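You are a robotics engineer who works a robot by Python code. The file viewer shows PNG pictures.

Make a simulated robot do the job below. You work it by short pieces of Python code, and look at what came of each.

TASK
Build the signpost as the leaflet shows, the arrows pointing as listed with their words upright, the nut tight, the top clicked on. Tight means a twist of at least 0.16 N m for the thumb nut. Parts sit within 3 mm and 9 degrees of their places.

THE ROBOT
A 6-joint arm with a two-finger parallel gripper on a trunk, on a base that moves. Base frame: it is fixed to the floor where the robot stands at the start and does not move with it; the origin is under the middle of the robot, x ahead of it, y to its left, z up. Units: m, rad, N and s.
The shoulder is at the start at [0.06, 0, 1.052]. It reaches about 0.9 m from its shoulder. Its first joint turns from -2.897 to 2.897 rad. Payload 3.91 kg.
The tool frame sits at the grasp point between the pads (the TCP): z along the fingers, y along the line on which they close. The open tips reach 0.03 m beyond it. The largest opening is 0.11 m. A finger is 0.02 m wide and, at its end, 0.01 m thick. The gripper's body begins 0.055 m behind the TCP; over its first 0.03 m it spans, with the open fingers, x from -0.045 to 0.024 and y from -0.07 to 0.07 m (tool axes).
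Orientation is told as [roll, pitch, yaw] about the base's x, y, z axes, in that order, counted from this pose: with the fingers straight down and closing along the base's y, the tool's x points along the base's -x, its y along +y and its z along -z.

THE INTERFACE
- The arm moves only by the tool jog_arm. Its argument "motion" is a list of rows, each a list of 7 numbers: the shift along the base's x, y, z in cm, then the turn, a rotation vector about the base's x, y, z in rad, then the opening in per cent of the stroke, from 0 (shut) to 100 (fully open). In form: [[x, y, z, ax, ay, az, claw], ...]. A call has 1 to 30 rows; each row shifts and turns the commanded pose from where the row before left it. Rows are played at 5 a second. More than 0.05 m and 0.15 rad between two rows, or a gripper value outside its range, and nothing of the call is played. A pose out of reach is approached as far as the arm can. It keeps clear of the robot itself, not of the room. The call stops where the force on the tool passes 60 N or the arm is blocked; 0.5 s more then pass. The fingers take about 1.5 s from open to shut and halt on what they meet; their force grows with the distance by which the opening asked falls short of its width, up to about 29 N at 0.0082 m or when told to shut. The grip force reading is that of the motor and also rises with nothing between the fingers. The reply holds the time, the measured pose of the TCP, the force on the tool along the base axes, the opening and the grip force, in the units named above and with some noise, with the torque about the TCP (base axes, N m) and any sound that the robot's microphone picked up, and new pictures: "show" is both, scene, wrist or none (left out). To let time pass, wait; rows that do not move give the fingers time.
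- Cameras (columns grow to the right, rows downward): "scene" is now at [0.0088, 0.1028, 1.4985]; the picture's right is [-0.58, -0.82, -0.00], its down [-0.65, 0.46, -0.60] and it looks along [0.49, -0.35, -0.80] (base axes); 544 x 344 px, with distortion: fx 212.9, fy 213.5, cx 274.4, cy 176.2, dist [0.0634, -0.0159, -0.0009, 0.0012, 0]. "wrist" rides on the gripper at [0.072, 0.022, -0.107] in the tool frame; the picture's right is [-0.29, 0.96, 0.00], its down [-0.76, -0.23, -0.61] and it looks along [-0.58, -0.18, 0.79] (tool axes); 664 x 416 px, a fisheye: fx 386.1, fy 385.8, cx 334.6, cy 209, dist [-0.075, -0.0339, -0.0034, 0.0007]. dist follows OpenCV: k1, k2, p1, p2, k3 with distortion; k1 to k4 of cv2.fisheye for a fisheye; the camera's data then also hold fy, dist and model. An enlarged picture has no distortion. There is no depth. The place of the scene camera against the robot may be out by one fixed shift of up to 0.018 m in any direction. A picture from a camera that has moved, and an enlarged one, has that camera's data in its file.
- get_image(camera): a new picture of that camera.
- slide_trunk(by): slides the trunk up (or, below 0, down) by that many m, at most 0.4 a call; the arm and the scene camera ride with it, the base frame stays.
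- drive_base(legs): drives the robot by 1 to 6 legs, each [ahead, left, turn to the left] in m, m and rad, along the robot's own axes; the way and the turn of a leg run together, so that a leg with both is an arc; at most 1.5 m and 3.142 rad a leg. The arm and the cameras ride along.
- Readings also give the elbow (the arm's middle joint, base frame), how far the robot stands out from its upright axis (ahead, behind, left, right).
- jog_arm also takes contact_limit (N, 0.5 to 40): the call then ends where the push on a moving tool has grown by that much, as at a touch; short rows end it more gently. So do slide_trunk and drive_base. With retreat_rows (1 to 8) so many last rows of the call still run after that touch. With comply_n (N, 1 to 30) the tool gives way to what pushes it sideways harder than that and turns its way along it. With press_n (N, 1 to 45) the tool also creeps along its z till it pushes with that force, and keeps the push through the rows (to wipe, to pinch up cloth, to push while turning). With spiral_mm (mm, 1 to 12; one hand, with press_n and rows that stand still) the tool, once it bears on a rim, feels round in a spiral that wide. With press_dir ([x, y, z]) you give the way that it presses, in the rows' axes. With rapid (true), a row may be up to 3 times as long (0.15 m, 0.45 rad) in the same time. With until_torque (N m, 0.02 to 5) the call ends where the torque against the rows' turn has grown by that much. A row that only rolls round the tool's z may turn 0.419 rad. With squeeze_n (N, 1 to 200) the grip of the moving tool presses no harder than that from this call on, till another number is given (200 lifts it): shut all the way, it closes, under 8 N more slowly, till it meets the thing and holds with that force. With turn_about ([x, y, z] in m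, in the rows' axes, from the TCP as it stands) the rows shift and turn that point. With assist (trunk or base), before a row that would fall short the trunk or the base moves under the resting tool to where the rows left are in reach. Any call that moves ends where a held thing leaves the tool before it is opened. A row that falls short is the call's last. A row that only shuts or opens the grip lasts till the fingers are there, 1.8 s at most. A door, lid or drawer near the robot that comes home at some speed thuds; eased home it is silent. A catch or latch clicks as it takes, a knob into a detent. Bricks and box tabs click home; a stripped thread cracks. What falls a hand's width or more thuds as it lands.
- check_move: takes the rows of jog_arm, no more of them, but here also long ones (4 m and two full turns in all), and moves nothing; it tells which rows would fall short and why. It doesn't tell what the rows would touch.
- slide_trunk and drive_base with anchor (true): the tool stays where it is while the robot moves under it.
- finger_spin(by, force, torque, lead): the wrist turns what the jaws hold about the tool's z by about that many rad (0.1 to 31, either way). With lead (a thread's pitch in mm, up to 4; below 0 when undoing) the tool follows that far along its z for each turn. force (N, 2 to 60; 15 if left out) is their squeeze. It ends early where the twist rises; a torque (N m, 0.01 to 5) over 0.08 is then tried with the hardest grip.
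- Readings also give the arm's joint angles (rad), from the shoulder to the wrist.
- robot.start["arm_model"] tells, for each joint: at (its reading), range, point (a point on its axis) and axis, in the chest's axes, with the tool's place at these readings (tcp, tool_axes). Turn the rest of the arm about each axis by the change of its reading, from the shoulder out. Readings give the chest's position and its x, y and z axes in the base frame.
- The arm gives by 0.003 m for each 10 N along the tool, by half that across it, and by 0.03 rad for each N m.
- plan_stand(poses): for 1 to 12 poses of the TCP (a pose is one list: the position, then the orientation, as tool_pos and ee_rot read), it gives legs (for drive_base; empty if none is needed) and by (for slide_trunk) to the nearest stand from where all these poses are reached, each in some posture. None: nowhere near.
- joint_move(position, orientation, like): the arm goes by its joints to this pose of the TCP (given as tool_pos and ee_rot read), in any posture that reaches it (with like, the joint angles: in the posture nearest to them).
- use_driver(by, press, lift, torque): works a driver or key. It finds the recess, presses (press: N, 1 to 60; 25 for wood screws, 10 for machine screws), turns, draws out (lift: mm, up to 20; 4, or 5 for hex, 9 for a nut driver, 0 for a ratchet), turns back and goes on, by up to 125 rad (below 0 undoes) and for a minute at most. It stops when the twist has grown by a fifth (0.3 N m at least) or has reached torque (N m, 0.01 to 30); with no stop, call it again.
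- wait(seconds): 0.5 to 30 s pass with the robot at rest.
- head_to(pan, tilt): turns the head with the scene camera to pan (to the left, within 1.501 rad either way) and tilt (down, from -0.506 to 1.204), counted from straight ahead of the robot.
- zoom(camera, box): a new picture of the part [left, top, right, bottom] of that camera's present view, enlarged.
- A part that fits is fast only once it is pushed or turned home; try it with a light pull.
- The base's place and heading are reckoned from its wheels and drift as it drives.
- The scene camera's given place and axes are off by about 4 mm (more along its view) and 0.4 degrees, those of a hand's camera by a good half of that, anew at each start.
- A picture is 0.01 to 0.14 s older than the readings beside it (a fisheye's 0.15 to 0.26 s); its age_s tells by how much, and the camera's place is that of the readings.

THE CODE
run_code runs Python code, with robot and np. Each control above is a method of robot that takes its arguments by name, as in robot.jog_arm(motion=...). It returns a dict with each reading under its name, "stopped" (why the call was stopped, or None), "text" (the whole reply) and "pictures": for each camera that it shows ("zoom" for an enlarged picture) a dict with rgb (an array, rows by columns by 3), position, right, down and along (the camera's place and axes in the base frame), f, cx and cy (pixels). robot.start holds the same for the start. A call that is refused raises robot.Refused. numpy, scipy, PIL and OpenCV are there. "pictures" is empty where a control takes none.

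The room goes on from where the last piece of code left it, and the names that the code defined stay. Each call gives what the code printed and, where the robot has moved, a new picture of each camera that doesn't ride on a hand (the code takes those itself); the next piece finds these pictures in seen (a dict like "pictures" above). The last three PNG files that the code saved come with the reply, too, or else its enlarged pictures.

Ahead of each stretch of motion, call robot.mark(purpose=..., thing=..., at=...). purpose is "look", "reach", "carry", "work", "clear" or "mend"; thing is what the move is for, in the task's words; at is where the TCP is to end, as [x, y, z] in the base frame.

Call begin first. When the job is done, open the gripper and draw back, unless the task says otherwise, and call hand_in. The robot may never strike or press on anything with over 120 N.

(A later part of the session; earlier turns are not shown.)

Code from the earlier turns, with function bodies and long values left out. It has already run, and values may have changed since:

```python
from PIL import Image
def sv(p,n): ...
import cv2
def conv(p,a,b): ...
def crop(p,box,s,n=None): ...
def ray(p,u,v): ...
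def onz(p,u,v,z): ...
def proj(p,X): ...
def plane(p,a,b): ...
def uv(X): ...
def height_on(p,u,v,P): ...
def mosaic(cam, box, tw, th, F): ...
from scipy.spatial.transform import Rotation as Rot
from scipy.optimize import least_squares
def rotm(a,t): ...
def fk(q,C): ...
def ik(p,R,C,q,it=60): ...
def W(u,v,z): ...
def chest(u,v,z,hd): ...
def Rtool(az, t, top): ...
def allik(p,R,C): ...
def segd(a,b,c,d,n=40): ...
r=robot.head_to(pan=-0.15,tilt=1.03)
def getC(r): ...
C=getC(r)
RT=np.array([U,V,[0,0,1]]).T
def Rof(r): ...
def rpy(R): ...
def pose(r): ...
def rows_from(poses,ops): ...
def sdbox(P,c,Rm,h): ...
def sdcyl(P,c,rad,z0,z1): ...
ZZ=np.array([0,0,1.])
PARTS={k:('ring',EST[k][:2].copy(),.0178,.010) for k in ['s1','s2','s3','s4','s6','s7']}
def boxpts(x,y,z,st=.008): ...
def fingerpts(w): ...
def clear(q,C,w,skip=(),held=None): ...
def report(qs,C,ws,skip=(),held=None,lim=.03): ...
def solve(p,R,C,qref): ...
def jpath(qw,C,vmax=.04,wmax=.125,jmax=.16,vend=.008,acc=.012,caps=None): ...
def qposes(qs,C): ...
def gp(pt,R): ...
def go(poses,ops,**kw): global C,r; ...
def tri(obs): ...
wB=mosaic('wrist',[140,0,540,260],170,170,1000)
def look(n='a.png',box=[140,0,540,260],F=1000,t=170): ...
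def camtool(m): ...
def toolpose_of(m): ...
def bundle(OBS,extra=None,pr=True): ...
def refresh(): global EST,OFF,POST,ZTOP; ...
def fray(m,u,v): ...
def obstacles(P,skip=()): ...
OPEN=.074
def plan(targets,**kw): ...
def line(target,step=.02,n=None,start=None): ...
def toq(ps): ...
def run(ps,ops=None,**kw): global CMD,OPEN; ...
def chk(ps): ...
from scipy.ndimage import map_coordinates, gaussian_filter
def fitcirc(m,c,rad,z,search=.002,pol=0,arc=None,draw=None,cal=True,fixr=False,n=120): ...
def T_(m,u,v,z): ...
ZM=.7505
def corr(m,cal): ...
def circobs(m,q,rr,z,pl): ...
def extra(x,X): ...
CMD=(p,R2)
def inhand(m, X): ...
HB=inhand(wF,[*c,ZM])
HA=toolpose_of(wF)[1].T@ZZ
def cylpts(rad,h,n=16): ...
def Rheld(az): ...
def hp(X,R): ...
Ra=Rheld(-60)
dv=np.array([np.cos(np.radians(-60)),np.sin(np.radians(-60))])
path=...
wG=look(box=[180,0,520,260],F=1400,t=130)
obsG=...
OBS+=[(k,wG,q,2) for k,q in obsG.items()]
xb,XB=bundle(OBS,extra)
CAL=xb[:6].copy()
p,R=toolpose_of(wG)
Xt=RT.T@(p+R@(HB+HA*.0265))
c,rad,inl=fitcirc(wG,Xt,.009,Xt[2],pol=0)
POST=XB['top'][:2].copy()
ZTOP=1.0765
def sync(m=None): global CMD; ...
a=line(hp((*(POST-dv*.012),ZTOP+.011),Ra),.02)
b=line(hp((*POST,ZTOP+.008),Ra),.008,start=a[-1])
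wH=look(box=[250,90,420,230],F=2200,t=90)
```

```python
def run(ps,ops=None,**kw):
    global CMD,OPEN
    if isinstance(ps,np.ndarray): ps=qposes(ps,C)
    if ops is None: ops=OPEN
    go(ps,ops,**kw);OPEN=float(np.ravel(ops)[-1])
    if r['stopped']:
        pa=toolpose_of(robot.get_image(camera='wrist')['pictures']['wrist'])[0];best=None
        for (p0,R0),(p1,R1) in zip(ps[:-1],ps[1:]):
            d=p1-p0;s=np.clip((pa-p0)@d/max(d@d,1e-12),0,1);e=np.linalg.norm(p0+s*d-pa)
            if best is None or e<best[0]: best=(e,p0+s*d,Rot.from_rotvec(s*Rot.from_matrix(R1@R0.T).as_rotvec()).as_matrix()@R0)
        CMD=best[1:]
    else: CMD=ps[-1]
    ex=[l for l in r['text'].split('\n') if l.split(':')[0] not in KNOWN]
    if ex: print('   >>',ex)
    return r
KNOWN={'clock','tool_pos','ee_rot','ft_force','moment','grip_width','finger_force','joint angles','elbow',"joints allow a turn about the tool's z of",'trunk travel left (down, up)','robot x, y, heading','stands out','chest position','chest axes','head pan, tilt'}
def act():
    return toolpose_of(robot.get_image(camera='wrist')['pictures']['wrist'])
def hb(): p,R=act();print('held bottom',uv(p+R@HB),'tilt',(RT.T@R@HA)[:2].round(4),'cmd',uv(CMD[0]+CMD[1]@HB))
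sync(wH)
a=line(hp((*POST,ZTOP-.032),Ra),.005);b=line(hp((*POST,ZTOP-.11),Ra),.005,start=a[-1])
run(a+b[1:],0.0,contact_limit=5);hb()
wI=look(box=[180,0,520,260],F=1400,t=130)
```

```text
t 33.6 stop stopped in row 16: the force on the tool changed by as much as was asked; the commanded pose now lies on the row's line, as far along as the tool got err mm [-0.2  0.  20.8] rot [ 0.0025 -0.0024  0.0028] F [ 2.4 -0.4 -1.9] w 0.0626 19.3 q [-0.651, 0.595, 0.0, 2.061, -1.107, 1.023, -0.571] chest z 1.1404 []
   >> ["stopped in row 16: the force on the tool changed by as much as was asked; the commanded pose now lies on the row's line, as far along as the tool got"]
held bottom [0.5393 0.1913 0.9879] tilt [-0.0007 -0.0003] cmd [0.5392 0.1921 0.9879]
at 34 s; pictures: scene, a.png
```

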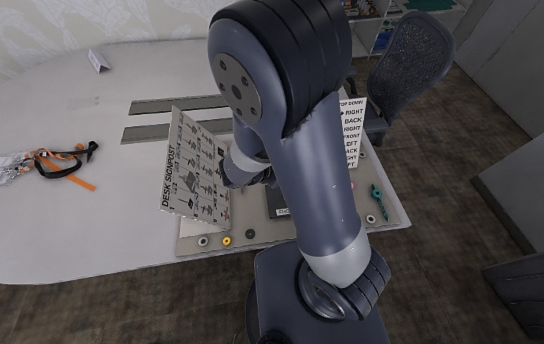

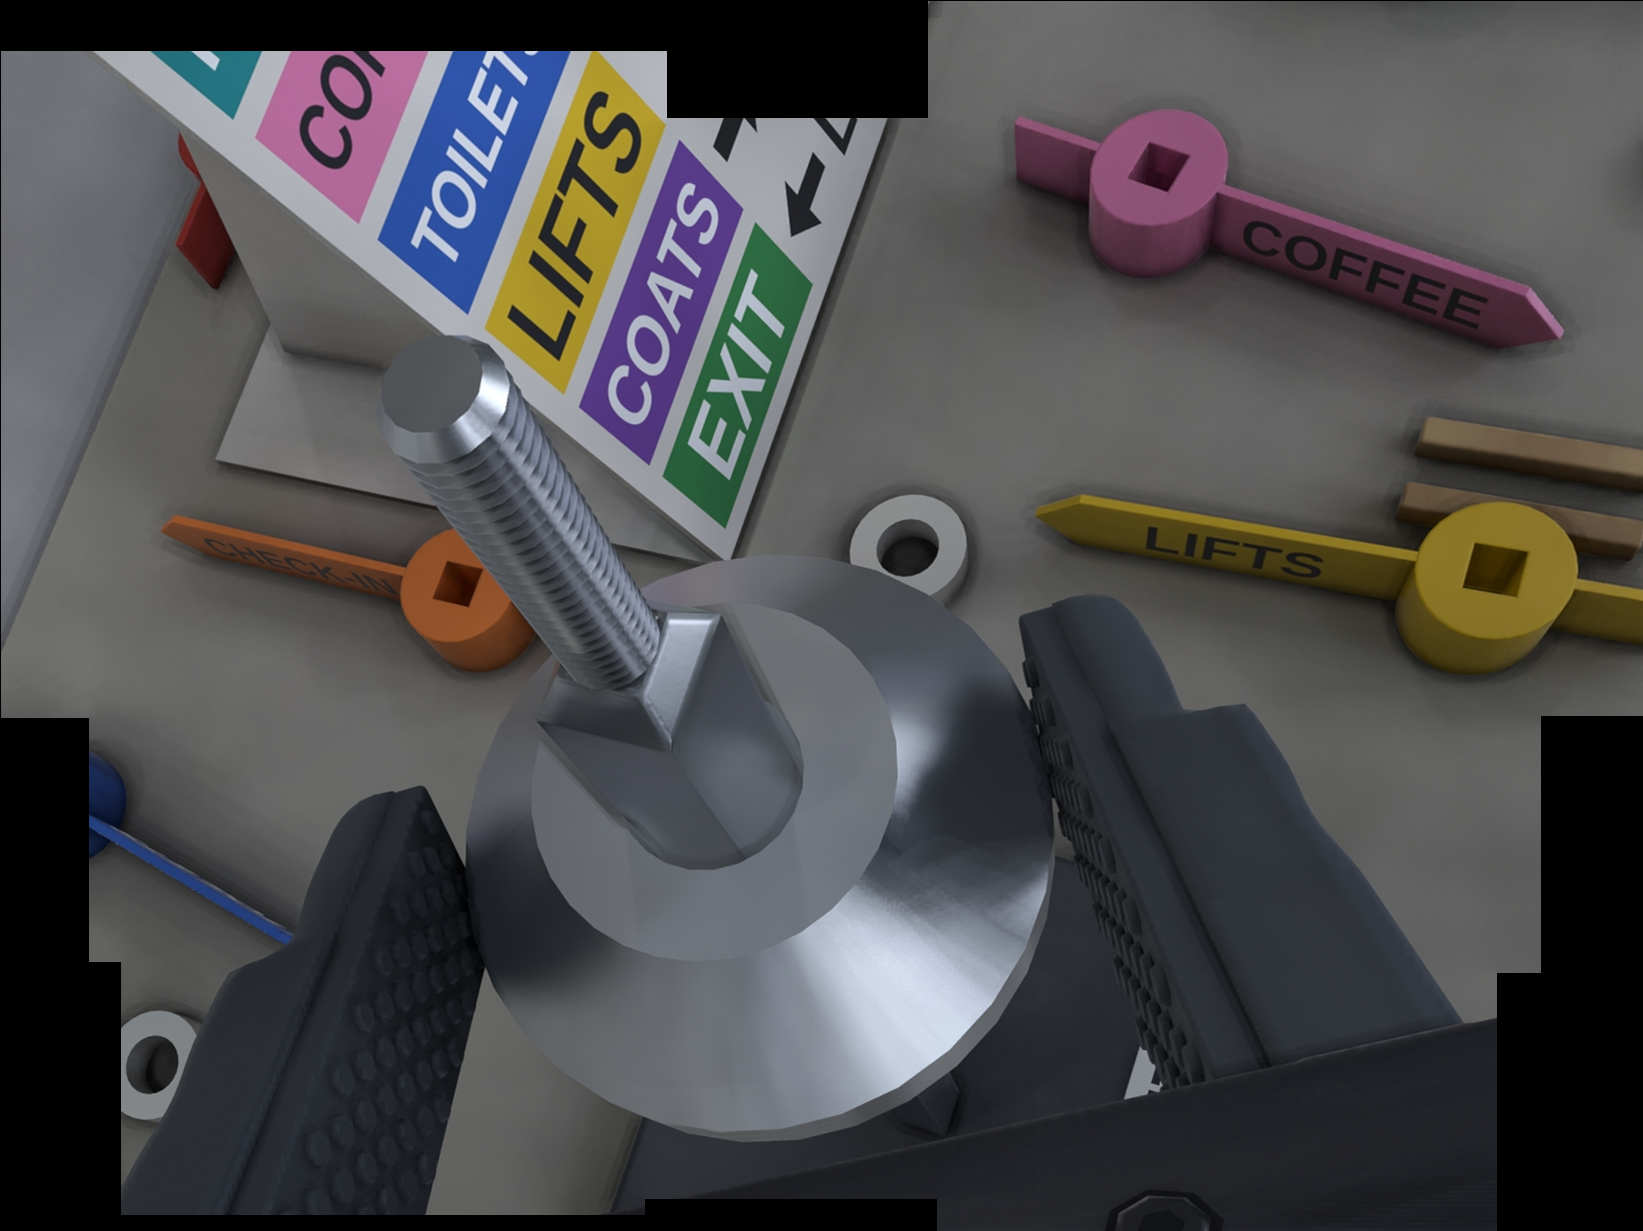

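```python
X,e=tri([(corr(wG,CAL),694,505),(corr(wI,CAL),432,384)]);print('top',uv(X),e)
X,e=tri([(corr(wH,CAL),482,376),(corr(wI,CAL),432,384),(corr(wG,CAL),694,505),(corr(wB,CAL),742,567)]);print('top',uv(X),e)
for z in (1.030,1.034,1.038):
    Q=np.array([T_(wI,*q,z) for q in [(539,720),(668,748),(722,617)]]);print(z,(Q[0]+Q[2])/2,Q[1]-Q[0],Q[2]-Q[1])
POST=POST+[.0004,-.0001]
ps=line(hp((*POST,.88),Ra),.012)
run(ps,0.0,comply_n=2.5);hb()
```

```text
top [0.542  0.1893 1.0712] [np.float64(0.00024294105633292757), np.float64(0.00024294105633306846)]
top [0.5393 0.1918 1.0759] [np.float64(0.0003627270550324235), np.float64(0.0005946614295785794), np.float64(0.0005787872569460768), np.float64(0.0003657670337954741)]
1.03 [0.54357497 0.18799802 1.03      ] [-0.01188971 -0.00033207  0.        ] [-0.0007034  -0.01206295  0.        ]
1.034 [0.5417735  0.18945158 1.034     ] [-0.01143765 -0.00031944  0.        ] [-0.00067666 -0.01160431  0.        ]
1.038 [0.53997202 0.19090515 1.038     ] [-0.01098559 -0.00030682  0.        ] [-0.00064992 -0.01114566  0.        ]
t 35.9 stop None err mm [-0.5 -0.8 -0.5] rot [ 0.0025 -0.0024  0.0018] F [ 2.2 -0.4 -1.4] w 0.0626 19.5 q [-0.651, 0.956, 0.0, 2.009, -1.307, 0.913, -0.22] chest z 1.1405 []
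held bottom [0.5407 0.192  0.8797] tilt [-0.0025 -0.002 ] cmd [0.5396 0.192  0.88  ]
at 36 s; pictures: scene
```

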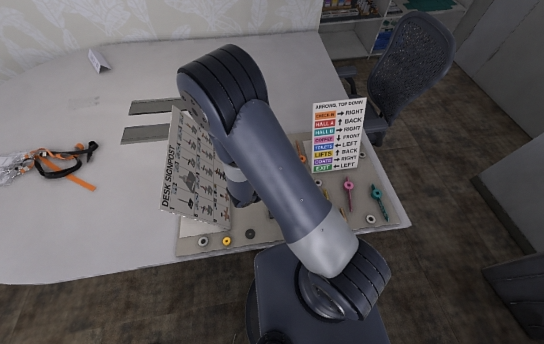

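```python
PB=POST+[.001,0]
run(line(hp((*PB,.779),Ra),.012),0.0,comply_n=2.5);hb()
p,R=CMD
run(line((p-ZZ*.016,R),.0016),0.0,contact_limit=4);hb()
wJ=look(box=[180,0,520,260],F=1400,t=130)
```

```text
t 38.1 stop None err mm [ 0.3  1.1 -0.5] rot [ 0.0019 -0.0013  0.0013] F [-0.7 -0.7 -2. ] w 0.0626 19.6 q [-0.651, 1.278, 0.0, 1.861, -1.442, 0.878, -0.002] chest z 1.1405 []
held bottom [0.541  0.192  0.7785] tilt [-0.0028 -0.0006] cmd [0.5406 0.192  0.779 ]
t 39.6 stop stopped in row 5: the force on the tool changed by as much as was asked; the commanded pose now lies on the row's line, as far along as the tool got err mm [-0.5 -0.6 11.4] rot [ 0.0019 -0.0013  0.0013] F [ 0.8 -0.7 -1.4] w 0.0626 19.5 q [-0.651, 1.29, 0.0, 1.854, -1.447, 0.876, 0.005] chest z 1.1404 []
   >> ["stopped in row 5: the force on the tool changed by as much as was asked; the commanded pose now lies on the row's line, as far along as the tool got"]
held bottom [0.5403 0.1916 0.7738] tilt [-0.0009 -0.0002] cmd [0.5406 0.192  0.7738]
at 40 s; pictures: scene, a.png
```

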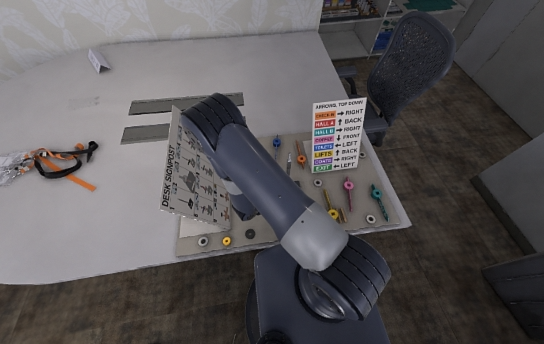

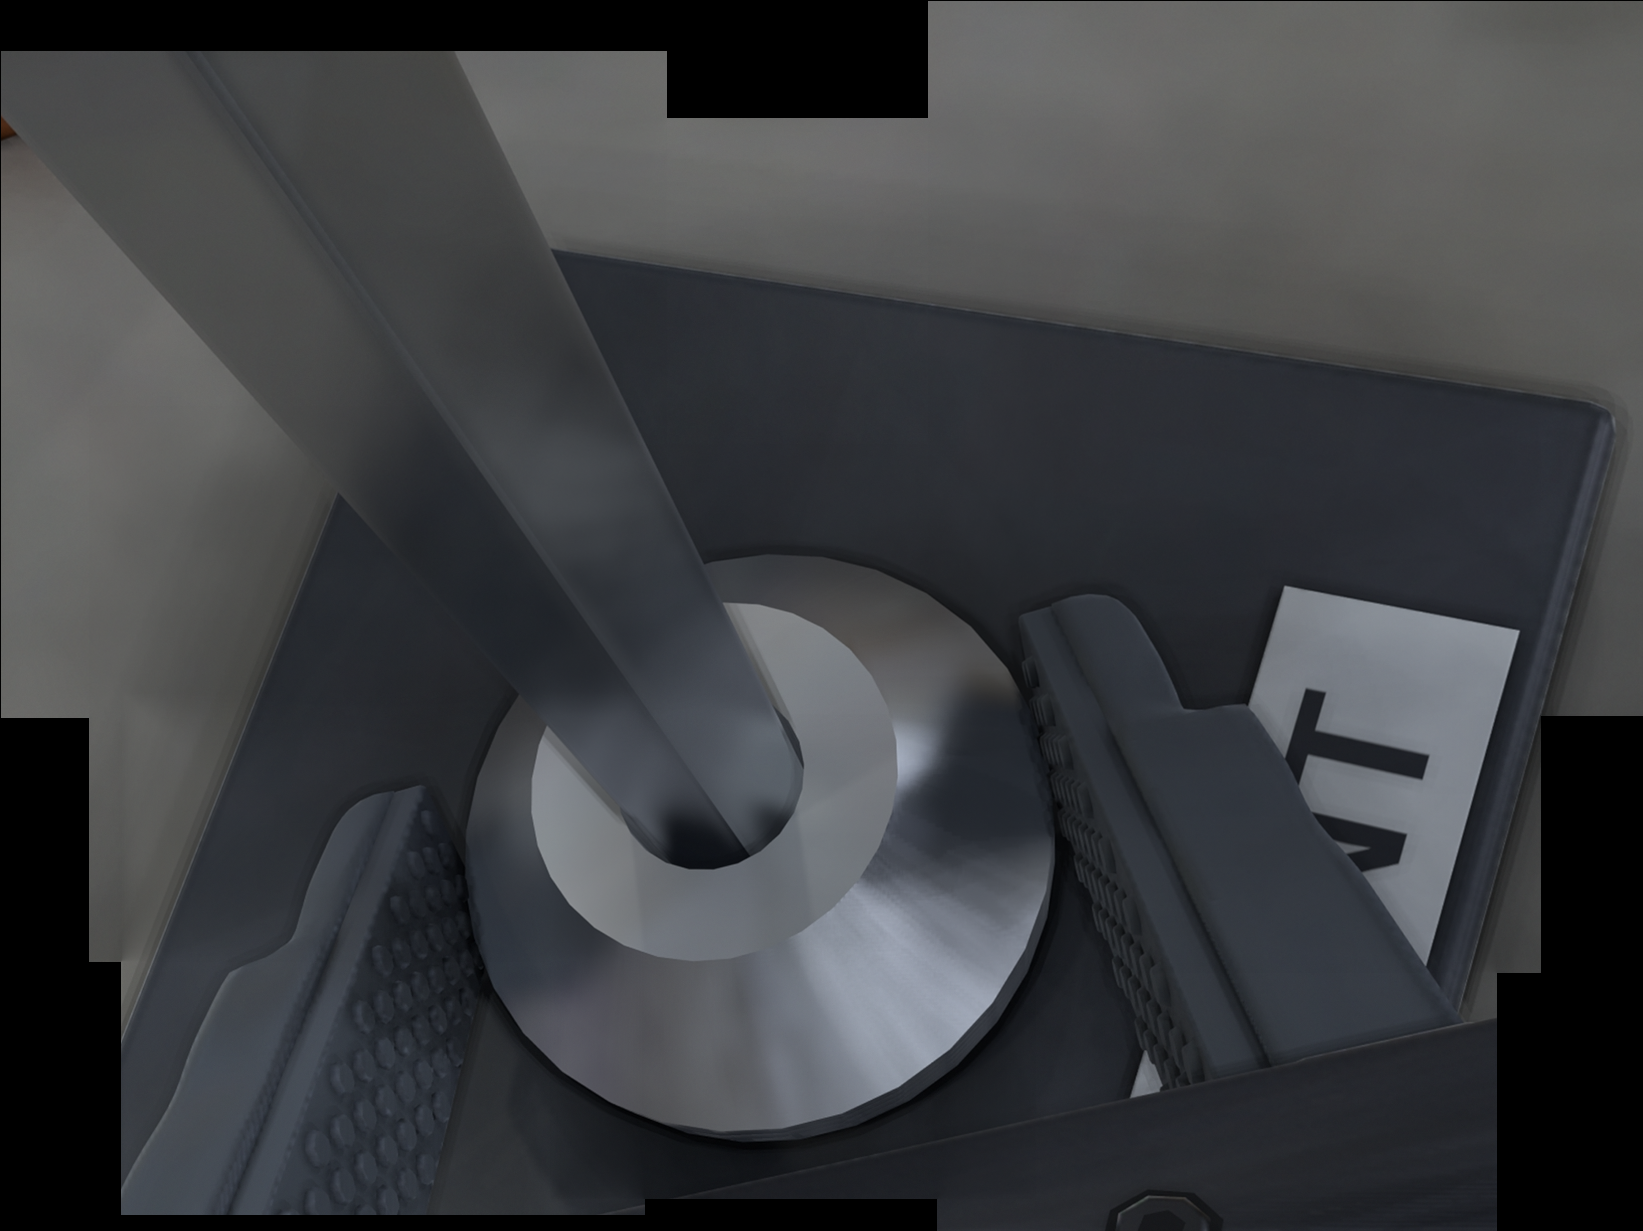

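```python
for z in (.7705,.7725,.7745):
    a,b=T_(wJ,552,249,z),T_(wJ,1590,402,z);c,d=T_(wJ,339,493,z),T_(wJ,123,1043,z);e,f=T_(wJ,1285,586,z),T_(wJ,1519,631,z)
    print(z,a,b,c,d,np.degrees(np.arctan2(*(a-b)[[1,0]])),np.degrees(np.arctan2(*(d-c)[[1,0]])),np.degrees(np.arctan2(*(e-f)[[1,0]])))
print('hub top/bottom',[fitcirc(wI,T_(wI,1496,569,z),.0195,z,pol=0)[:2] for z in (.7725,.7745)],fitcirc(wI,[.4436,.0184],.0195,ZM,arc=[(30,140)],fixr=True))
print('sq',[T_(wI,*q,.7735).round(4) for q in [(1474,543),(1528,550),(1520,596),(1463,588)]])
print('tail',T_(wI,1016,120,.7735),T_(wI,1018,177,ZM),'h',height_on(corr(wI,CAL),1016,120,W(*T_(wI,1018,177,ZM)))[2]-ZM)
for k in ['purple','green','blue','orange','yellow','pink','teal']: PARTS[k][1][:]=XB[k][:2]
for k in ['s1','s2','s4','s6','s7','ball']: PARTS[k][1][:]=XB[k][:2]
PARTS['stack']=('stack',POST,.032,.7985)
def arrowpose(c,ang,z0,d,t,top,tail=False,lift=.004):
    # pose of the TCP holding an arrow (hub c, blade direction ang deg, bottom z0); the fingers' lowest corner d from the hub
    az=ang if tail else ang+180
    R=Rtool(az,t,top);corner=np.array([-.01 if top else .01,0,.03]);h=np.array([np.cos(np.radians(az)),np.sin(np.radians(az))])
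    return (W(*(np.array(c)-h*d),z0+lift)-R@corner,R)
ga=np.degrees(PARTS['green'][2])
for t,top,d in [(50,1,.04),(42,1,.04),(35,1,.04)]:
    P=arrowpose(PARTS['green'][1],ga,ZM,d,t,top);q=solve(*P,C,r['joint angles']);print(t,q.round(2));report([q],C,.02,skip=('green','mat'),lim=.05)
    for z in (.7985,1.09):
        P=arrowpose(POST,90,z,d,t,top);q=solve(*P,C,r['joint angles']);print('   ',q.round(2));report([q],C,.02,skip=('green',),lim=.05)
```

```text
0.7705 [0.59494732 0.11833621 0.7705    ] [0.47003167 0.11900517 0.7705    ] [0.61199434 0.15710816 0.7705    ] [0.61269876 0.23328863 0.7705    ] -0.3068329891405731 89.4702210443414 -0.4629555792045105
0.7725 [0.59365058 0.11977542 0.7725    ] [0.47039377 0.12043549 0.7725    ] [0.61047122 0.15803249 0.7725    ] [0.61116628 0.2332013  0.7725    ] -0.3068329891405687 89.47022104434136 -0.4629555792045085
0.7745 [0.59235384 0.12121462 0.7745    ] [0.47075587 0.12186582 0.7745    ] [0.6089481  0.15895681 0.7745    ] [0.6096338  0.23311396 0.7745    ] -0.30683298914061 89.47022104434149 -0.4629555792045064
hub top/bottom [(array([0.44282312, 0.01657058]), np.float64(0.018908922103065)), (array([0.44311697, 0.01772634]), np.float64(0.01880443086592852))] (array([0.44305105, 0.01819642]), 0.0195, np.float64(0.4583333333333333))
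sq [array([0.4495, 0.0111, 0.7735]), array([0.4368, 0.0105, 0.7735]), array([0.4357, 0.0231, 0.7735]), array([0.4491, 0.0238, 0.7735])]
tail [ 0.60145619 -0.09554033  0.7735    ] [ 0.60167271 -0.09638029  0.7505    ] h 0.022075148142841394
50 [-0.38  1.37  0.    1.43 -2.5   0.58 -0.26]
rows 0 q6 min 0.58 q5 -2.50..-2.50 q7 -0.26..-0.26 | body-purple 10@0, finger-s2 17@0, finger-purple 26@0, fore-post 36@0, finger-ball 43@0, finger-s1 44@0, body-ball 50@0
    [-0.65  1.23  0.    1.57 -0.76  1.1  -0.3 ]
rows 0 q6 min 1.10 q5 -0.76..-0.76 q7 -0.30..-0.30 | finger-stack 10@0, finger-post 20@0, finger-plate 34@0
    [-0.65  0.53  0.    1.65 -0.66  1.58 -0.71]
rows 0 q6 min 1.58 q5 -0.66..-0.66 q7 -0.71..-0.71 | finger-post 37@0
42 [-0.35  1.33  0.    1.39 -2.33  0.38 -0.46]
rows 0 q6 min 0.38 q5 -2.33..-2.33 q7 -0.46..-0.46 | finger-s2 17@0, body-purple 22@0, finger-purple 32@0, fore-post 36@0, finger-s1 42@0, finger-ball 43@0, body-ball 48@0
    [-0.6   1.16  0.    1.65 -0.75  0.95 -0.33]
rows 0 q6 min 0.95 q5 -0.75..-0.75 q7 -0.33..-0.33 | finger-stack 10@0, finger-post 19@0, finger-plate 34@0, cam-post 44@0
    [-0.6   0.46  0.    1.68 -0.59  1.49 -0.78]
rows 0 q6 min 1.49 q5 -0.59..-0.59 q7 -0.78..-0.78 | finger-post 35@0
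35 [-0.33  1.31  0.    1.34 -1.9   0.24 -0.89]
rows 0 q6 min 0.24 q5 -1.90..-1.90 q7 -0.89..-0.89 | finger-s2 17@0, body-purple 32@0, finger-purple 34@0, fore-post 39@0, finger-s1 41@0, finger-ball 42@0, body-ball 47@0
    [-0.55  1.11  0.    1.71 -0.73  0.82 -0.37]
rows 0 q6 min 0.82 q5 -0.73..-0.73 q7 -0.37..-0.37 | finger-stack 10@0, finger-post 17@0, cam-post 24@0, finger-plate 34@0
    [-0.55  0.4   0.    1.7  -0.52  1.42 -0.84]
rows 0 q6 min 1.42 q5 -0.52..-0.52 q7 -0.84..-0.84 | finger-post 34@0
at 40 s; pictures: none, as the robot has not moved
```

```python
PYAW=-0.4
def dirv(a): return np.array([np.cos(np.radians(a)),np.sin(np.radians(a))])
def shift(P,du=0,dv=0,dz=0): return (P[0]+W(du,dv,dz),P[1])
def back(P,d,dz):
    h=P[1][:,2].copy();h[2]=0;h/=np.linalg.norm(h);return (P[0]-h*d+ZZ*dz,P[1])
def G(pt,az,t=50,top=1):
    R=Rtool(az,t,top);return (W(*pt)-R@np.array([-.01 if top else .01,0,.03]),R)  # by the fingers' lowest corner
ga=np.degrees(np.arctan2(*(XB['green tip']-XB['green'])[[1,0]]));print(ga)
Pg=arrowpose(PARTS['green'][1],ga,ZM,.04,50,1)
path=plan([back(CMD,.03,.02),G((.565,.285,.84),-42),G((.69,.305,.845),-15),shift(Pg,-.012,0,.045)],vmax=.032,acc=.008,vend=.006)
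ws=np.interp(np.linspace(0,1,len(path)),[0,.45,.85,1],[.078,.078,.03,.03])
report(path,C,ws,skip=());chk(path)
```

```text
176.6115282858028
rows 14 q6 min 0.57 q5 -2.49..-1.32 q7 -0.31..0.01 | finger-plate 6@0, finger-stack 6@0, finger-mat 24@0, finger-post 26@4, cam-post 28@0, finger-green 30@14
every row is in reach
at 40 s; pictures: scene
```

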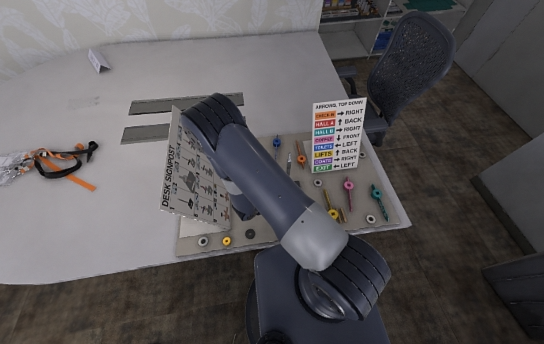

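```python
robot.mark(purpose='clear',thing='foot cone',at=back(CMD,.03,.02)[0].tolist())
run([CMD,CMD],.078)
robot.mark(purpose='reach',thing='green EXIT arrow',at=Pg[0].tolist())
run(path,ws[1:])
wK=look(box=[180,0,520,260],F=1400,t=130)
```

```text
t 40.2 stop None err mm [-0.5  0.4  1.1] rot [ 0.0024 -0.0003  0.0025] F [ 0.6 -1.  -0.1] w 0.0781 0.0 q [-0.653, 1.29, 0.0, 1.852, -1.442, 0.878, 0.0] chest z 1.1405 []
   >> ['mean force: [-0.03, -0.23, -0.6]']
t 43.9 stop None err mm [-0.7 -0.8  0.9] rot [ 0.0058 -0.0006  0.001 ] F [-0.9  0.8  1. ] w 0.0299 0.1 q [-0.382, 1.243, 0.0, 1.548, -2.498, 0.569, -0.264] chest z 1.1405 []
at 44 s; pictures: scene, a.png
```

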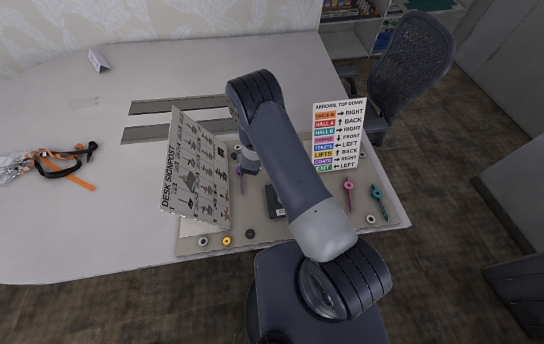

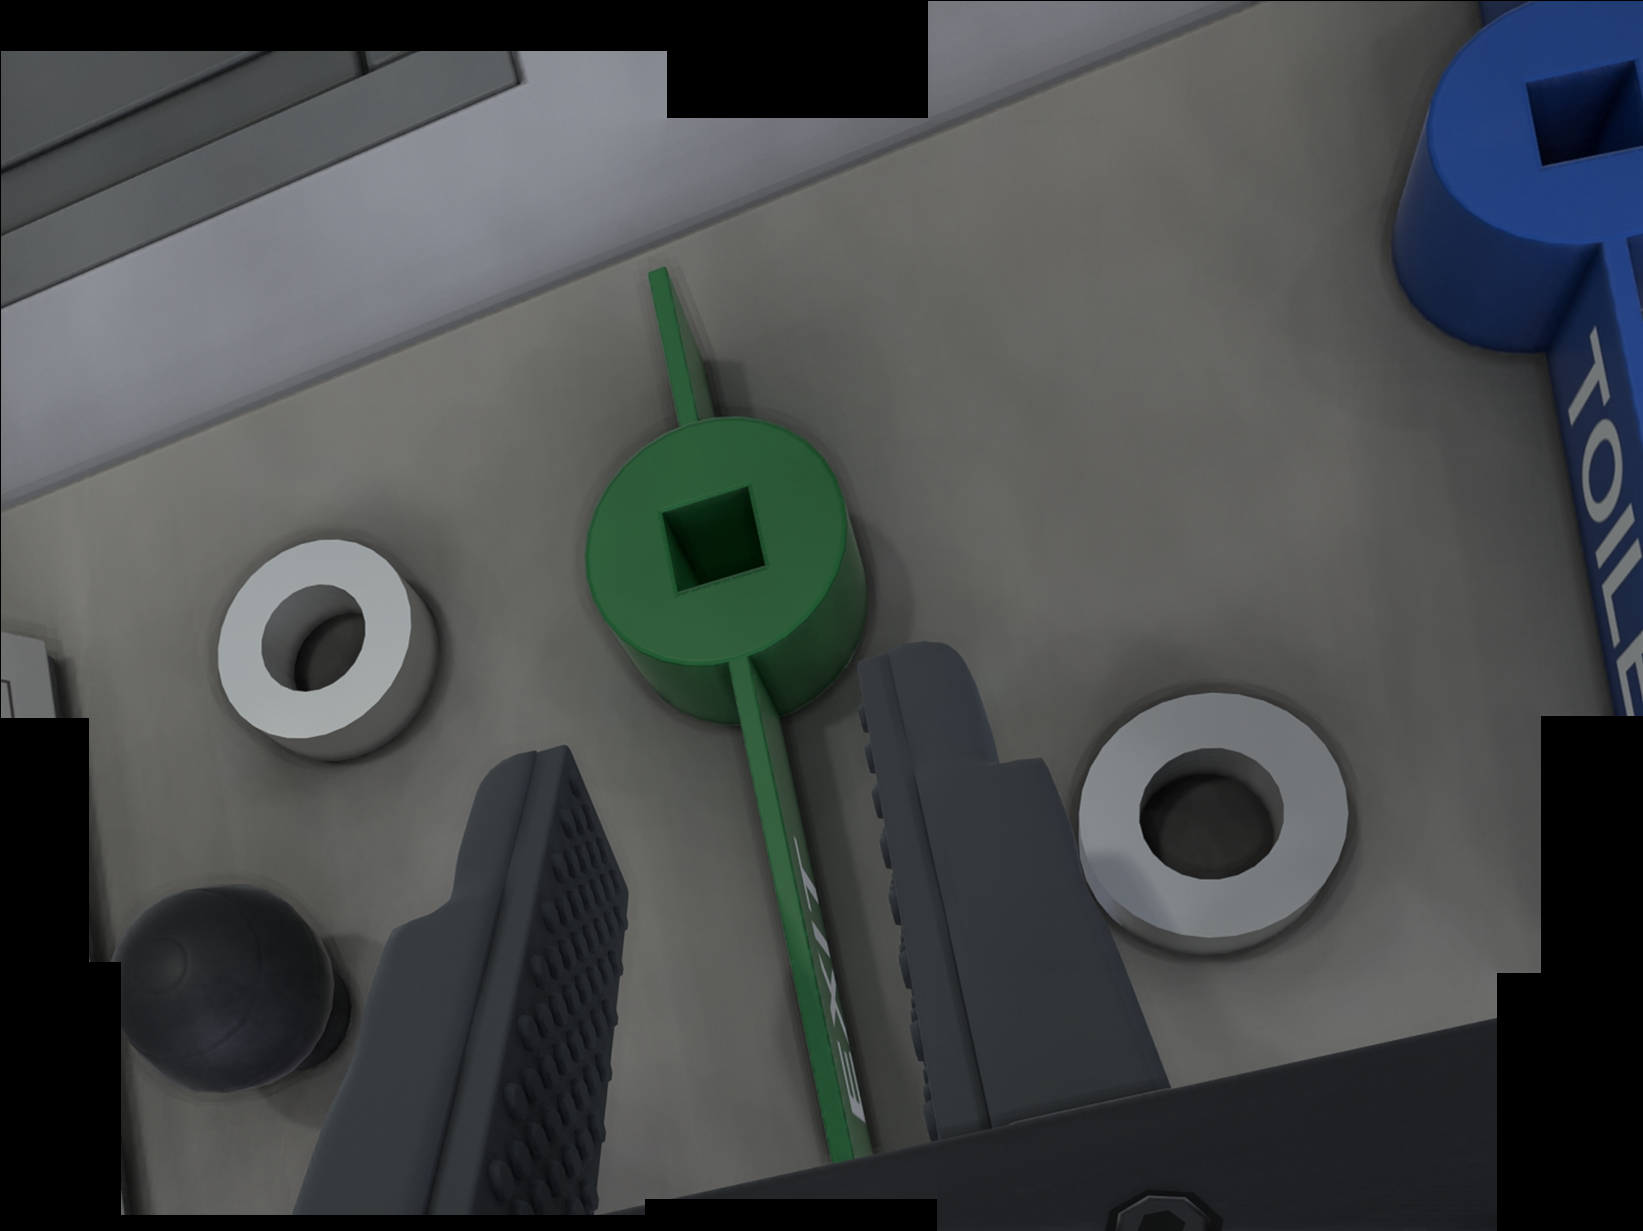

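```python
HH=.022
def sqfit(m,pts,z):
    Q=np.array([T_(m,*q,z) for q in pts]);return Q.mean(0)[:2],np.linalg.norm(Q-np.roll(Q,1,0),axis=1).round(4)
cg,sd=sqfit(wK,[(662,513),(750,487),(766,566),(677,593)],ZM+HH);print(cg,sd,fitcirc(wK,cg,.019,ZM+HH))
a,b=T_(wK,657,270,ZM+HH),T_(wK,843,1158,ZM+HH);ga=np.degrees(np.arctan2(*(b-a)[[1,0]]));print(a,b,ga)
for k,q in {'s1':(314,637),'s2':(1211,813)}.items():
    for hs in (.010,.012): print(k,hs,fitcirc(wK,T_(wK,*q,ZM+hs),.0175,ZM+hs,pol=-1),fitcirc(wK,T_(wK,*q,ZM+hs),.009,ZM+hs,pol=1))
print('s1 bottom',fitcirc(wK,PARTS['s1'][1],.0175,ZM,arc=[(200,280)],fixr=True))
print('blue',sqfit(wK,[(1527,83),(1635,61),(1652,143),(1541,166)],ZM+HH))
Pg=arrowpose(cg,ga,ZM,.04,50,1)
ps=line(shift(Pg,0,0,.018),.015);ps+=line(Pg,.007,start=ps[-1])[1:]
report(toq(ps),C,.022,skip=('green',))
```

```text
[0.82947645 0.30169937] [0.0127 0.013  0.0125 0.0129] (array([0.82960143, 0.30176468]), np.float64(0.01871894713330153), np.float64(0.9666666666666667))
[0.87451938 0.29874274 0.7725    ] [0.74142374 0.30746799 0.7725    ] 176.24926959746776
s1 0.01 (array([0.84543824, 0.36813614]), np.float64(0.0167837879882857), np.float64(1.0)) (array([0.84543746, 0.36815063]), np.float64(0.00902371967522935), np.float64(1.0))
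s1 0.012 (array([0.84409403, 0.36725787]), np.float64(0.016604297597998762), np.float64(1.0)) (array([0.84409308, 0.36727137]), np.float64(0.008926955512911745), np.float64(1.0))
s2 0.01 (array([0.77329808, 0.24952238]), np.float64(0.01687852319649416), np.float64(0.9083333333333333)) (array([0.77330595, 0.24950887]), np.float64(0.009079775117896073), np.float64(1.0))
s2 0.012 (array([0.7727278 , 0.24991671]), np.float64(0.01669768586272069), np.float64(0.9083333333333333)) (array([0.77273685, 0.24990336]), np.float64(0.008982438397221437), np.float64(1.0))
s1 bottom (array([0.83888111, 0.36828444]), 0.0175, np.float64(0.5416666666666666))
blue (array([0.84337967, 0.17905323]), array([0.0125, 0.0126, 0.0123, 0.0128]))
rows 6 q6 min 0.56 q5 -2.49..-2.48 q7 -0.29..-0.27 | finger-mat 4@6, body-purple 10@6, finger-s2 17@6, finger-purple 27@6
at 44 s; pictures: none, as the robot has not moved
```

```python
PARTS['s1'][1][:]=[.8447,.3677];PARTS['s2'][1][:]=[.773,.2497];PARTS['blue'][1][:]=[.8434,.179]
run(ps,.022,contact_limit=4)
run([CMD,CMD],0.0,squeeze_n=200)
wL=look(box=[230,20,450,250],F=1600,t=110)
```

```text
t 46.3 stop None err mm [ 0.4 -0.5  1.3] rot [ 0.0047  0.0024 -0.0001] F [ 0.2 -0.6 -0.5] w 0.0217 0.1 q [-0.374, 1.372, 0.0, 1.412, -2.487, 0.562, -0.276] chest z 1.1405 []
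t 47.0 stop None err mm [ 0.  -0.6  1.3] rot [ 0.0037  0.0064 -0.0026] F [-0.4  0.3  0. ] w 0.0016 29.0 q [-0.374, 1.372, 0.0, 1.412, -2.485, 0.562, -0.278] chest z 1.1405 []
   >> ['mean force: [0.45, -0.33, -0.26]']
at 47 s; pictures: scene, a.png
```

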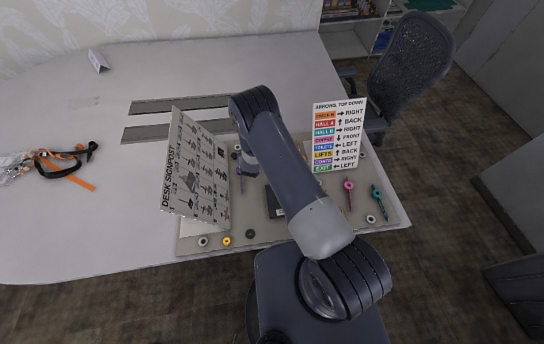

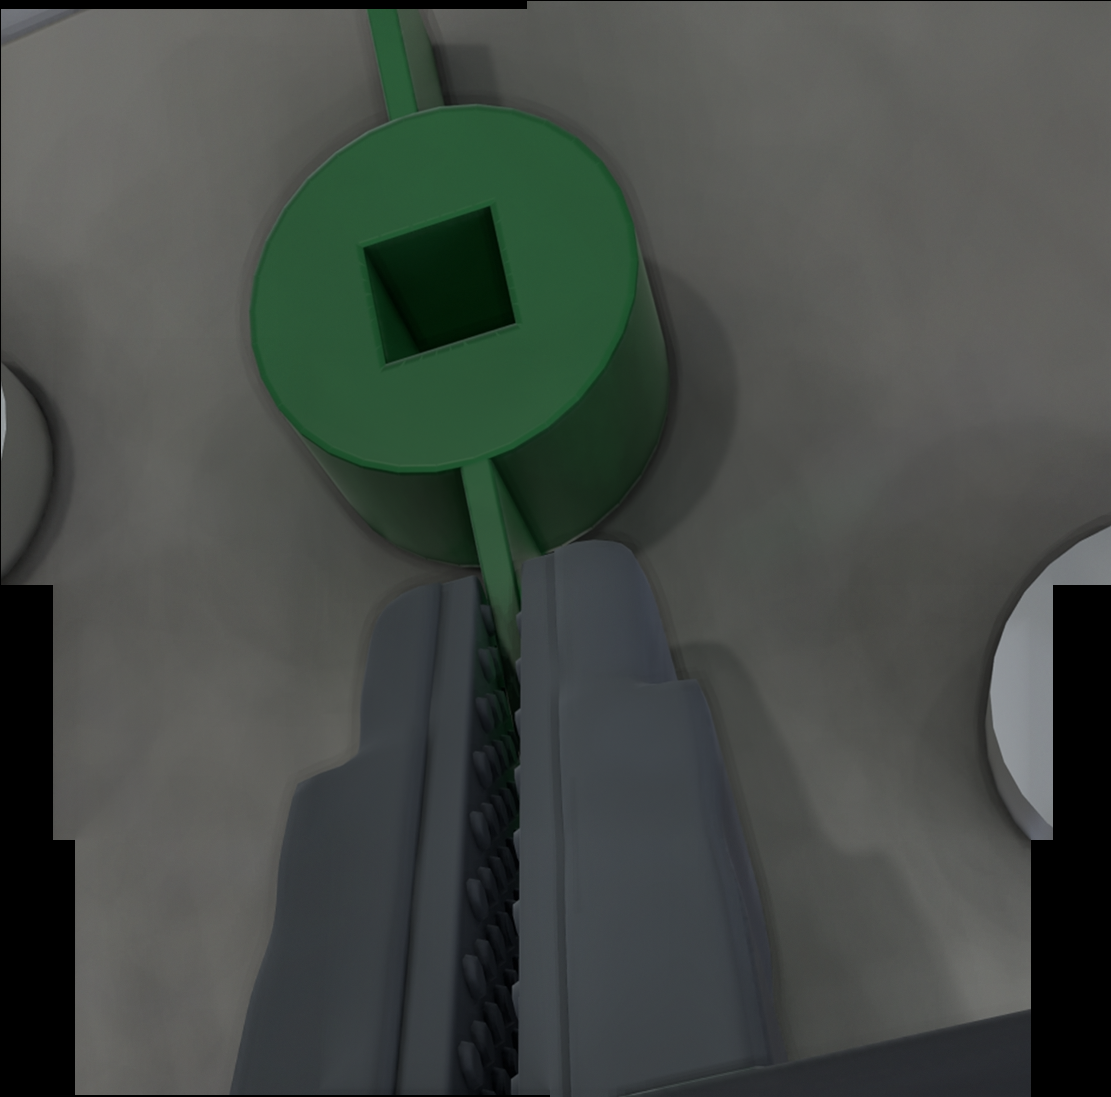

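```python
def take(m,c,z0=None):
    global HB,HA
    HB=inhand(m,[*c,ZM if z0 is None else z0]);HA=toolpose_of(m)[1].T@ZZ;print('in hand',HB.round(4),HA.round(4))
cg,sd=sqfit(wL,[(363,248),(491,206),(516,323),(386,364)],ZM+HH);c2=fitcirc(wL,cg,.0187,ZM+HH);print(cg,sd,c2)
take(wL,c2[0]);del PARTS['green']
def arrowpts(tail=False):
    e2=np.array([0,1.,0]);e1=np.cross(e2,HA);e1*=np.sign(e1@(-HB))*(-1 if tail else 1)
    return np.r_[cylpts(.019,.022),[HB+e1*s+HA*z for s in np.linspace(-.045,.118,18) for z in (0,.022)]]
Ra=Rheld(-90+PYAW)
path=plan([shift(CMD,0,0,.05),hp((.76,.275,.93),Rheld(-22)),hp((.63,.215,1.075),Rheld(-62)),hp((*(POST+[.012,.003]),ZTOP+.022),Rheld(-87)),hp((*POST,ZTOP+.008),Ra)],vmax=.034,acc=.008,vend=.005)
report(path,C,.002,held=arrowpts());chk(path)
```

```text
[0.83041395 0.30113506] [0.0126 0.0128 0.0126 0.0127] (array([0.83040995, 0.30114891]), np.float64(0.01873047287557904), np.float64(0.9833333333333333))
in hand [0.0127 0.0004 0.0652] [ 0.7646 -0.0012 -0.6445]
rows 20 q6 min 0.53 q5 -2.49..-0.65 q7 -0.95..-0.27 | held-mat -1@0, finger-mat 4@0, held-post 8@20, body-purple 10@0, finger-s2 26@0
every row is in reach
at 47 s; pictures: scene
```

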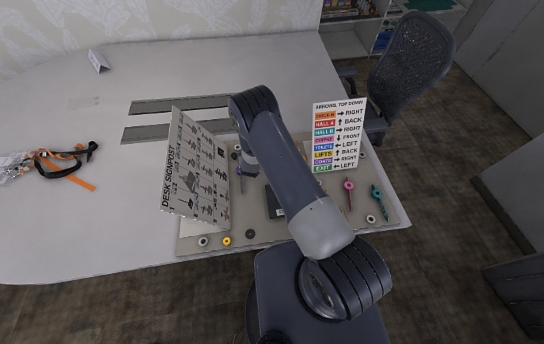

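```python
robot.mark(purpose='carry',thing='green EXIT arrow onto the post, pointing left',at=hp((*POST,.7995),Ra)[0].tolist())
run(path,0.0);hb()
def hubcheck(m,rad=.0187,h=HH,pol=0):
    p,R=toolpose_of(m);Xt=RT.T@(p+R@(HB+HA*h));c,rr,inl=fitcirc(m,Xt,rad,Xt[2],pol=pol);print('top face: expected',Xt.round(4),'seen',c.round(4),round(rr,4),round(inl,2));return c,Xt[2]
wM=look(box=[230,20,450,250],F=1600,t=110);hubcheck(wM)
```

```text
t 52.1 stop None err mm [-0.1  0.4  0.4] rot [-0.0017 -0.0078  0.0026] F [ 0.  -0.3  0. ] w 0.0016 29.4 q [-0.648, 0.539, 0.0, 1.644, -0.656, 1.578, -0.702] chest z 1.1405 []
held bottom [0.5405 0.1929 1.0853] tilt [-0.0064  0.002 ] cmd [0.5396 0.192  1.0845]
top face: expected [0.5404 0.1929 1.1073] seen [0.5409 0.1932] 0.0197 0.24
at 52 s; pictures: scene, a.png
```

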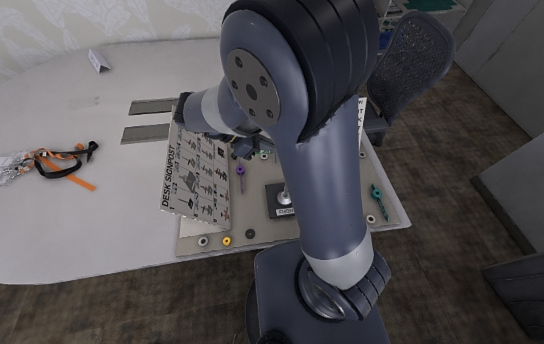

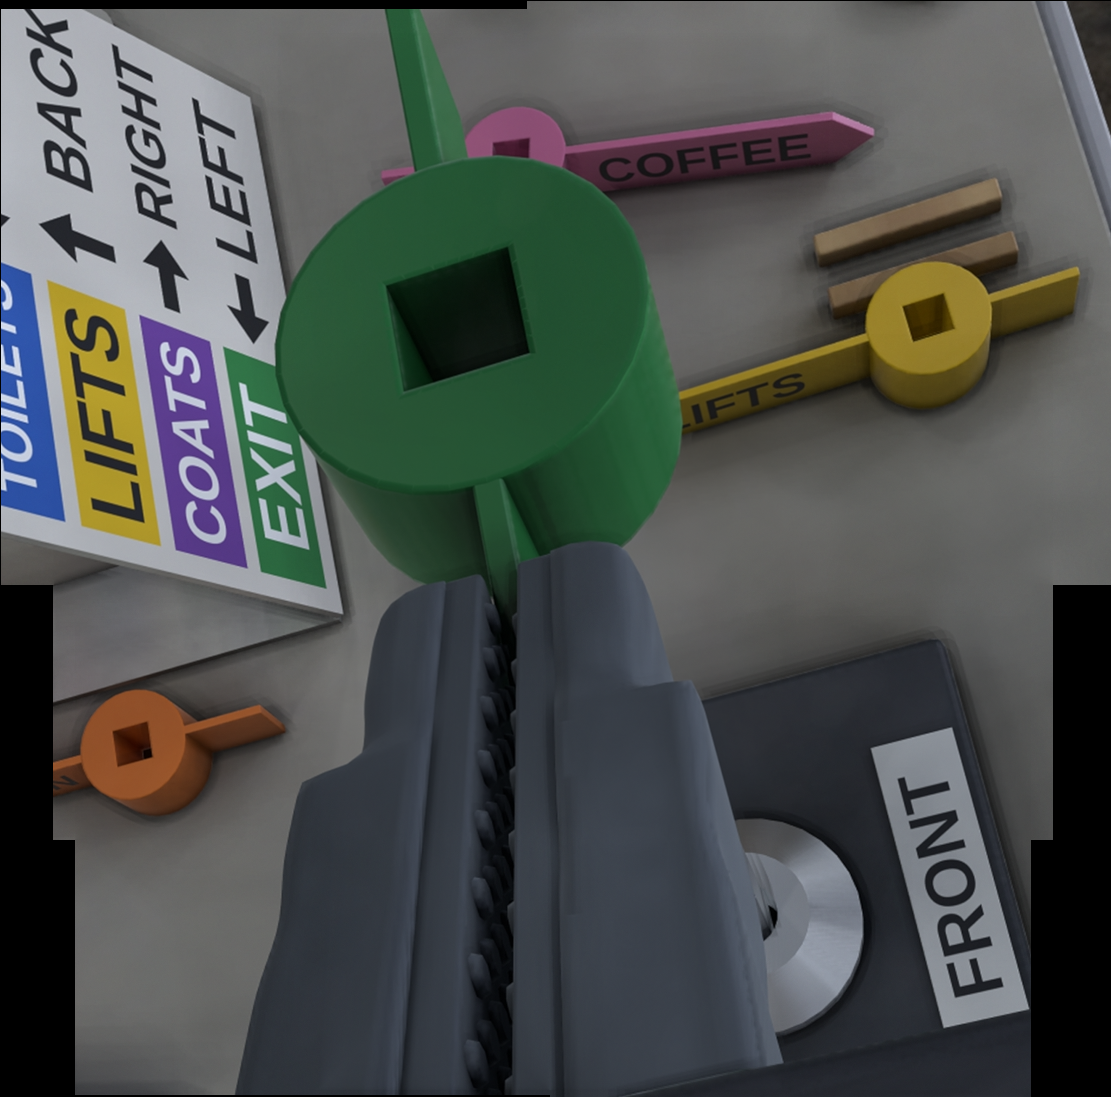

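```python
def toolcam(m):
    mc=corr(m,CAL);p,R=toolpose_of(m);o=dict(mc);o['position']=R.T@(mc['position']-p)
    for k in ('right','down','along'): o[k]=R.T@mc[k]
    return o
def fithub(m,top,ax,rad=.01873,sq=None,hs=.00635,draw='b.png',search=(30,14,6,3),free=(0,1,2,3,4)):
    tc=toolcam(m);img=gaussian_filter(m['rgb'].astype(np.float32),(1,1,0))
    def frame(x):
        a=Rot.from_rotvec([0,x[3],0]).as_matrix()@ax;e1=np.cross([0,1,0],a);e1/=np.linalg.norm(e1);e2=np.cross(a,e1);a=a+e2*x[4];a/=np.linalg.norm(a);e2=np.cross(a,e1);return top+x[:3],e1,e2,a
    ang=np.linspace(0,2*np.pi,120,endpoint=False)
    def circ(x):
        c,e1,e2,a=frame(x);return proj(tc,c+rad*(np.outer(np.cos(ang),e1)+np.outer(np.sin(ang),e2)))
    def sqr(x):
        c,e1,e2,a=frame(x);return proj(tc,np.array([c+hs*(i*e1+j*e2) for i,j in ((1,1),(1,-1),(-1,-1),(-1,1))]))
    def sqres(x):
        if sq is None: return np.zeros(0)
        P=sqr(x);S=np.array(sq,float);return np.concatenate([(P[np.argmin(np.linalg.norm((P-P.mean(0))-(s-S.mean(0)),axis=1))]-s) for s in S])
    x=np.zeros(5);pri=lambda x:np.r_[x[:3]/.02,x[3]/.5,x[4]/.01]
    if sq is not None: x=least_squares(lambda x:np.r_[sqres(x),pri(x)],x,x_scale=.001).x
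    for s in search:
        P=circ(x);tn=np.roll(P,-1,0)-np.roll(P,1,0);N=np.c_[tn[:,1],-tn[:,0]];N/=np.linalg.norm(N,axis=1)[:,None];t=np.linspace(-s,s,41)
        Q=P[:,None]+N[:,None]*t[None,:,None];I=np.stack([map_coordinates(img[...,k],[Q[...,1],Q[...,0]],order=1) for k in range(3)],-1)
        Gd=np.linalg.norm(np.gradient(I,axis=1),axis=2);j=Gd.argmax(1);E=Q[np.arange(120),j];ok=(j>0)&(j<40)
        so=least_squares(lambda x:np.r_[((circ(x)-E)*N).sum(1)[ok],sqres(x),pri(x)],x,loss='cauchy',f_scale=1.,x_scale=.001);x=so.x
    if draw:
        im=m['rgb'].copy()
        for q in np.r_[circ(x),sqr(x)]: cv2.circle(im,(int(round(q[0])),int(round(q[1]))),1,(255,0,0),-1)
        Image.fromarray(im).save(draw)
    c,e1,e2,a=frame(x);print('shift mm',(x[:3]*1000).round(1),'pitch deg %.1f roll %.1f'%(np.degrees(x[3]),np.degrees(x[4])),'inl',(np.abs(so.fun)<1.5).mean().round(2));return c,a
fithub(wL,HB+HA*HH,HA,sq=[(363,248),(491,206),(516,323),(386,364)],search=(8,4,3),draw=None)
c,a=fithub(wM,HB+HA*HH,HA,sq=[(387,286),(511,247),(530,352),(404,390)],search=(8,4,3))
```

```text
shift mm [ 0.2  0.1 -0.7] pitch deg -0.8 roll -0.3 inl 0.9
shift mm [-4.3  0.2  2.9] pitch deg -5.9 roll -0.4 inl 0.88
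at 52 s; pictures: b.png
```

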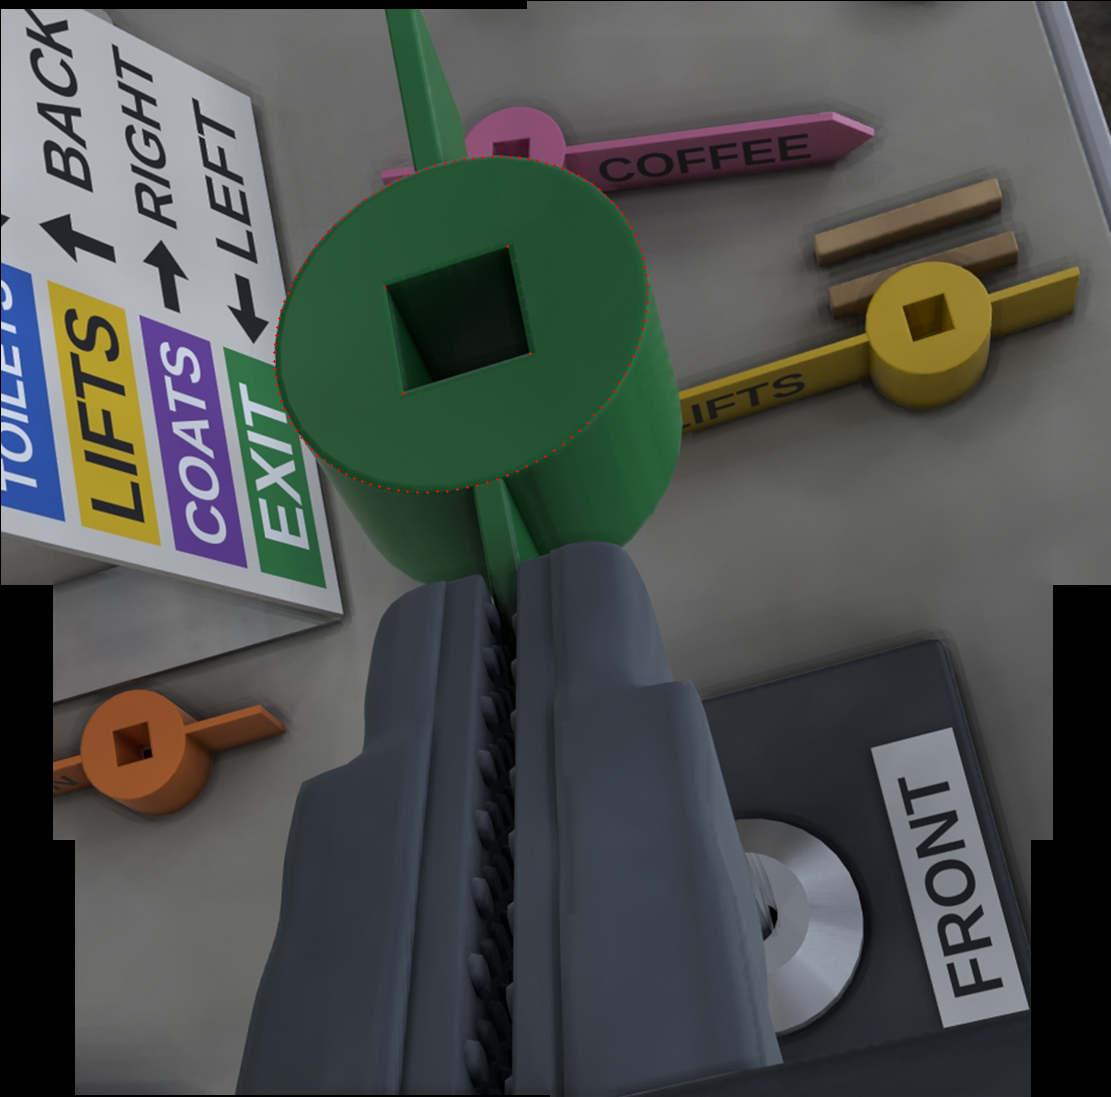

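```python
r=robot.wait(seconds=1.0);print(r['text'])
wN=look(box=[230,20,450,250],F=1600,t=110)
c2,a2=fithub(wN,c,a,search=(12,6,3),draw=None)
fithub(wM,c,a,search=(12,6,3),draw=None)
```

```text
clock: 53.1
tool_pos: [0.5452, -0.2394, 1.1173]
ee_rot: [-0.014, 0.872, 0.708]
ft_force: [0.2, -0.3, -0.4]
mean force: [-0.04, 0.26, -0.11]
moment: [0.01, -0.03, -0.01]
grip_width: 0.0016
finger_force: 29.0
joint angles: [-0.648, 0.539, 0.0, 1.644, -0.656, 1.578, -0.702]
elbow: [0.4073, -0.0882, 1.4683]
trunk travel left (down, up): [-0.58, 0.01]
robot x, y, heading: [0.2092, -0.0039, -0.847]
stands out: [0.451, 0.296, 0.318, 0.296]
chest position: [0.2129, -0.0083, 1.1405]
chest axes: [[0.6628, -0.7488, -0.0005], [0.7488, 0.6628, -0.001], [0.0011, 0.0003, 1.0]]
head pan, tilt: [-0.15, 1.028]
shift mm [ 0. -0.  0.] pitch deg 0.1 roll -0.1 inl 0.9
shift mm [ 0. -0. -0.] pitch deg 0.0 roll -0.1 inl 0.89
at 53 s; pictures: scene, a.png
```

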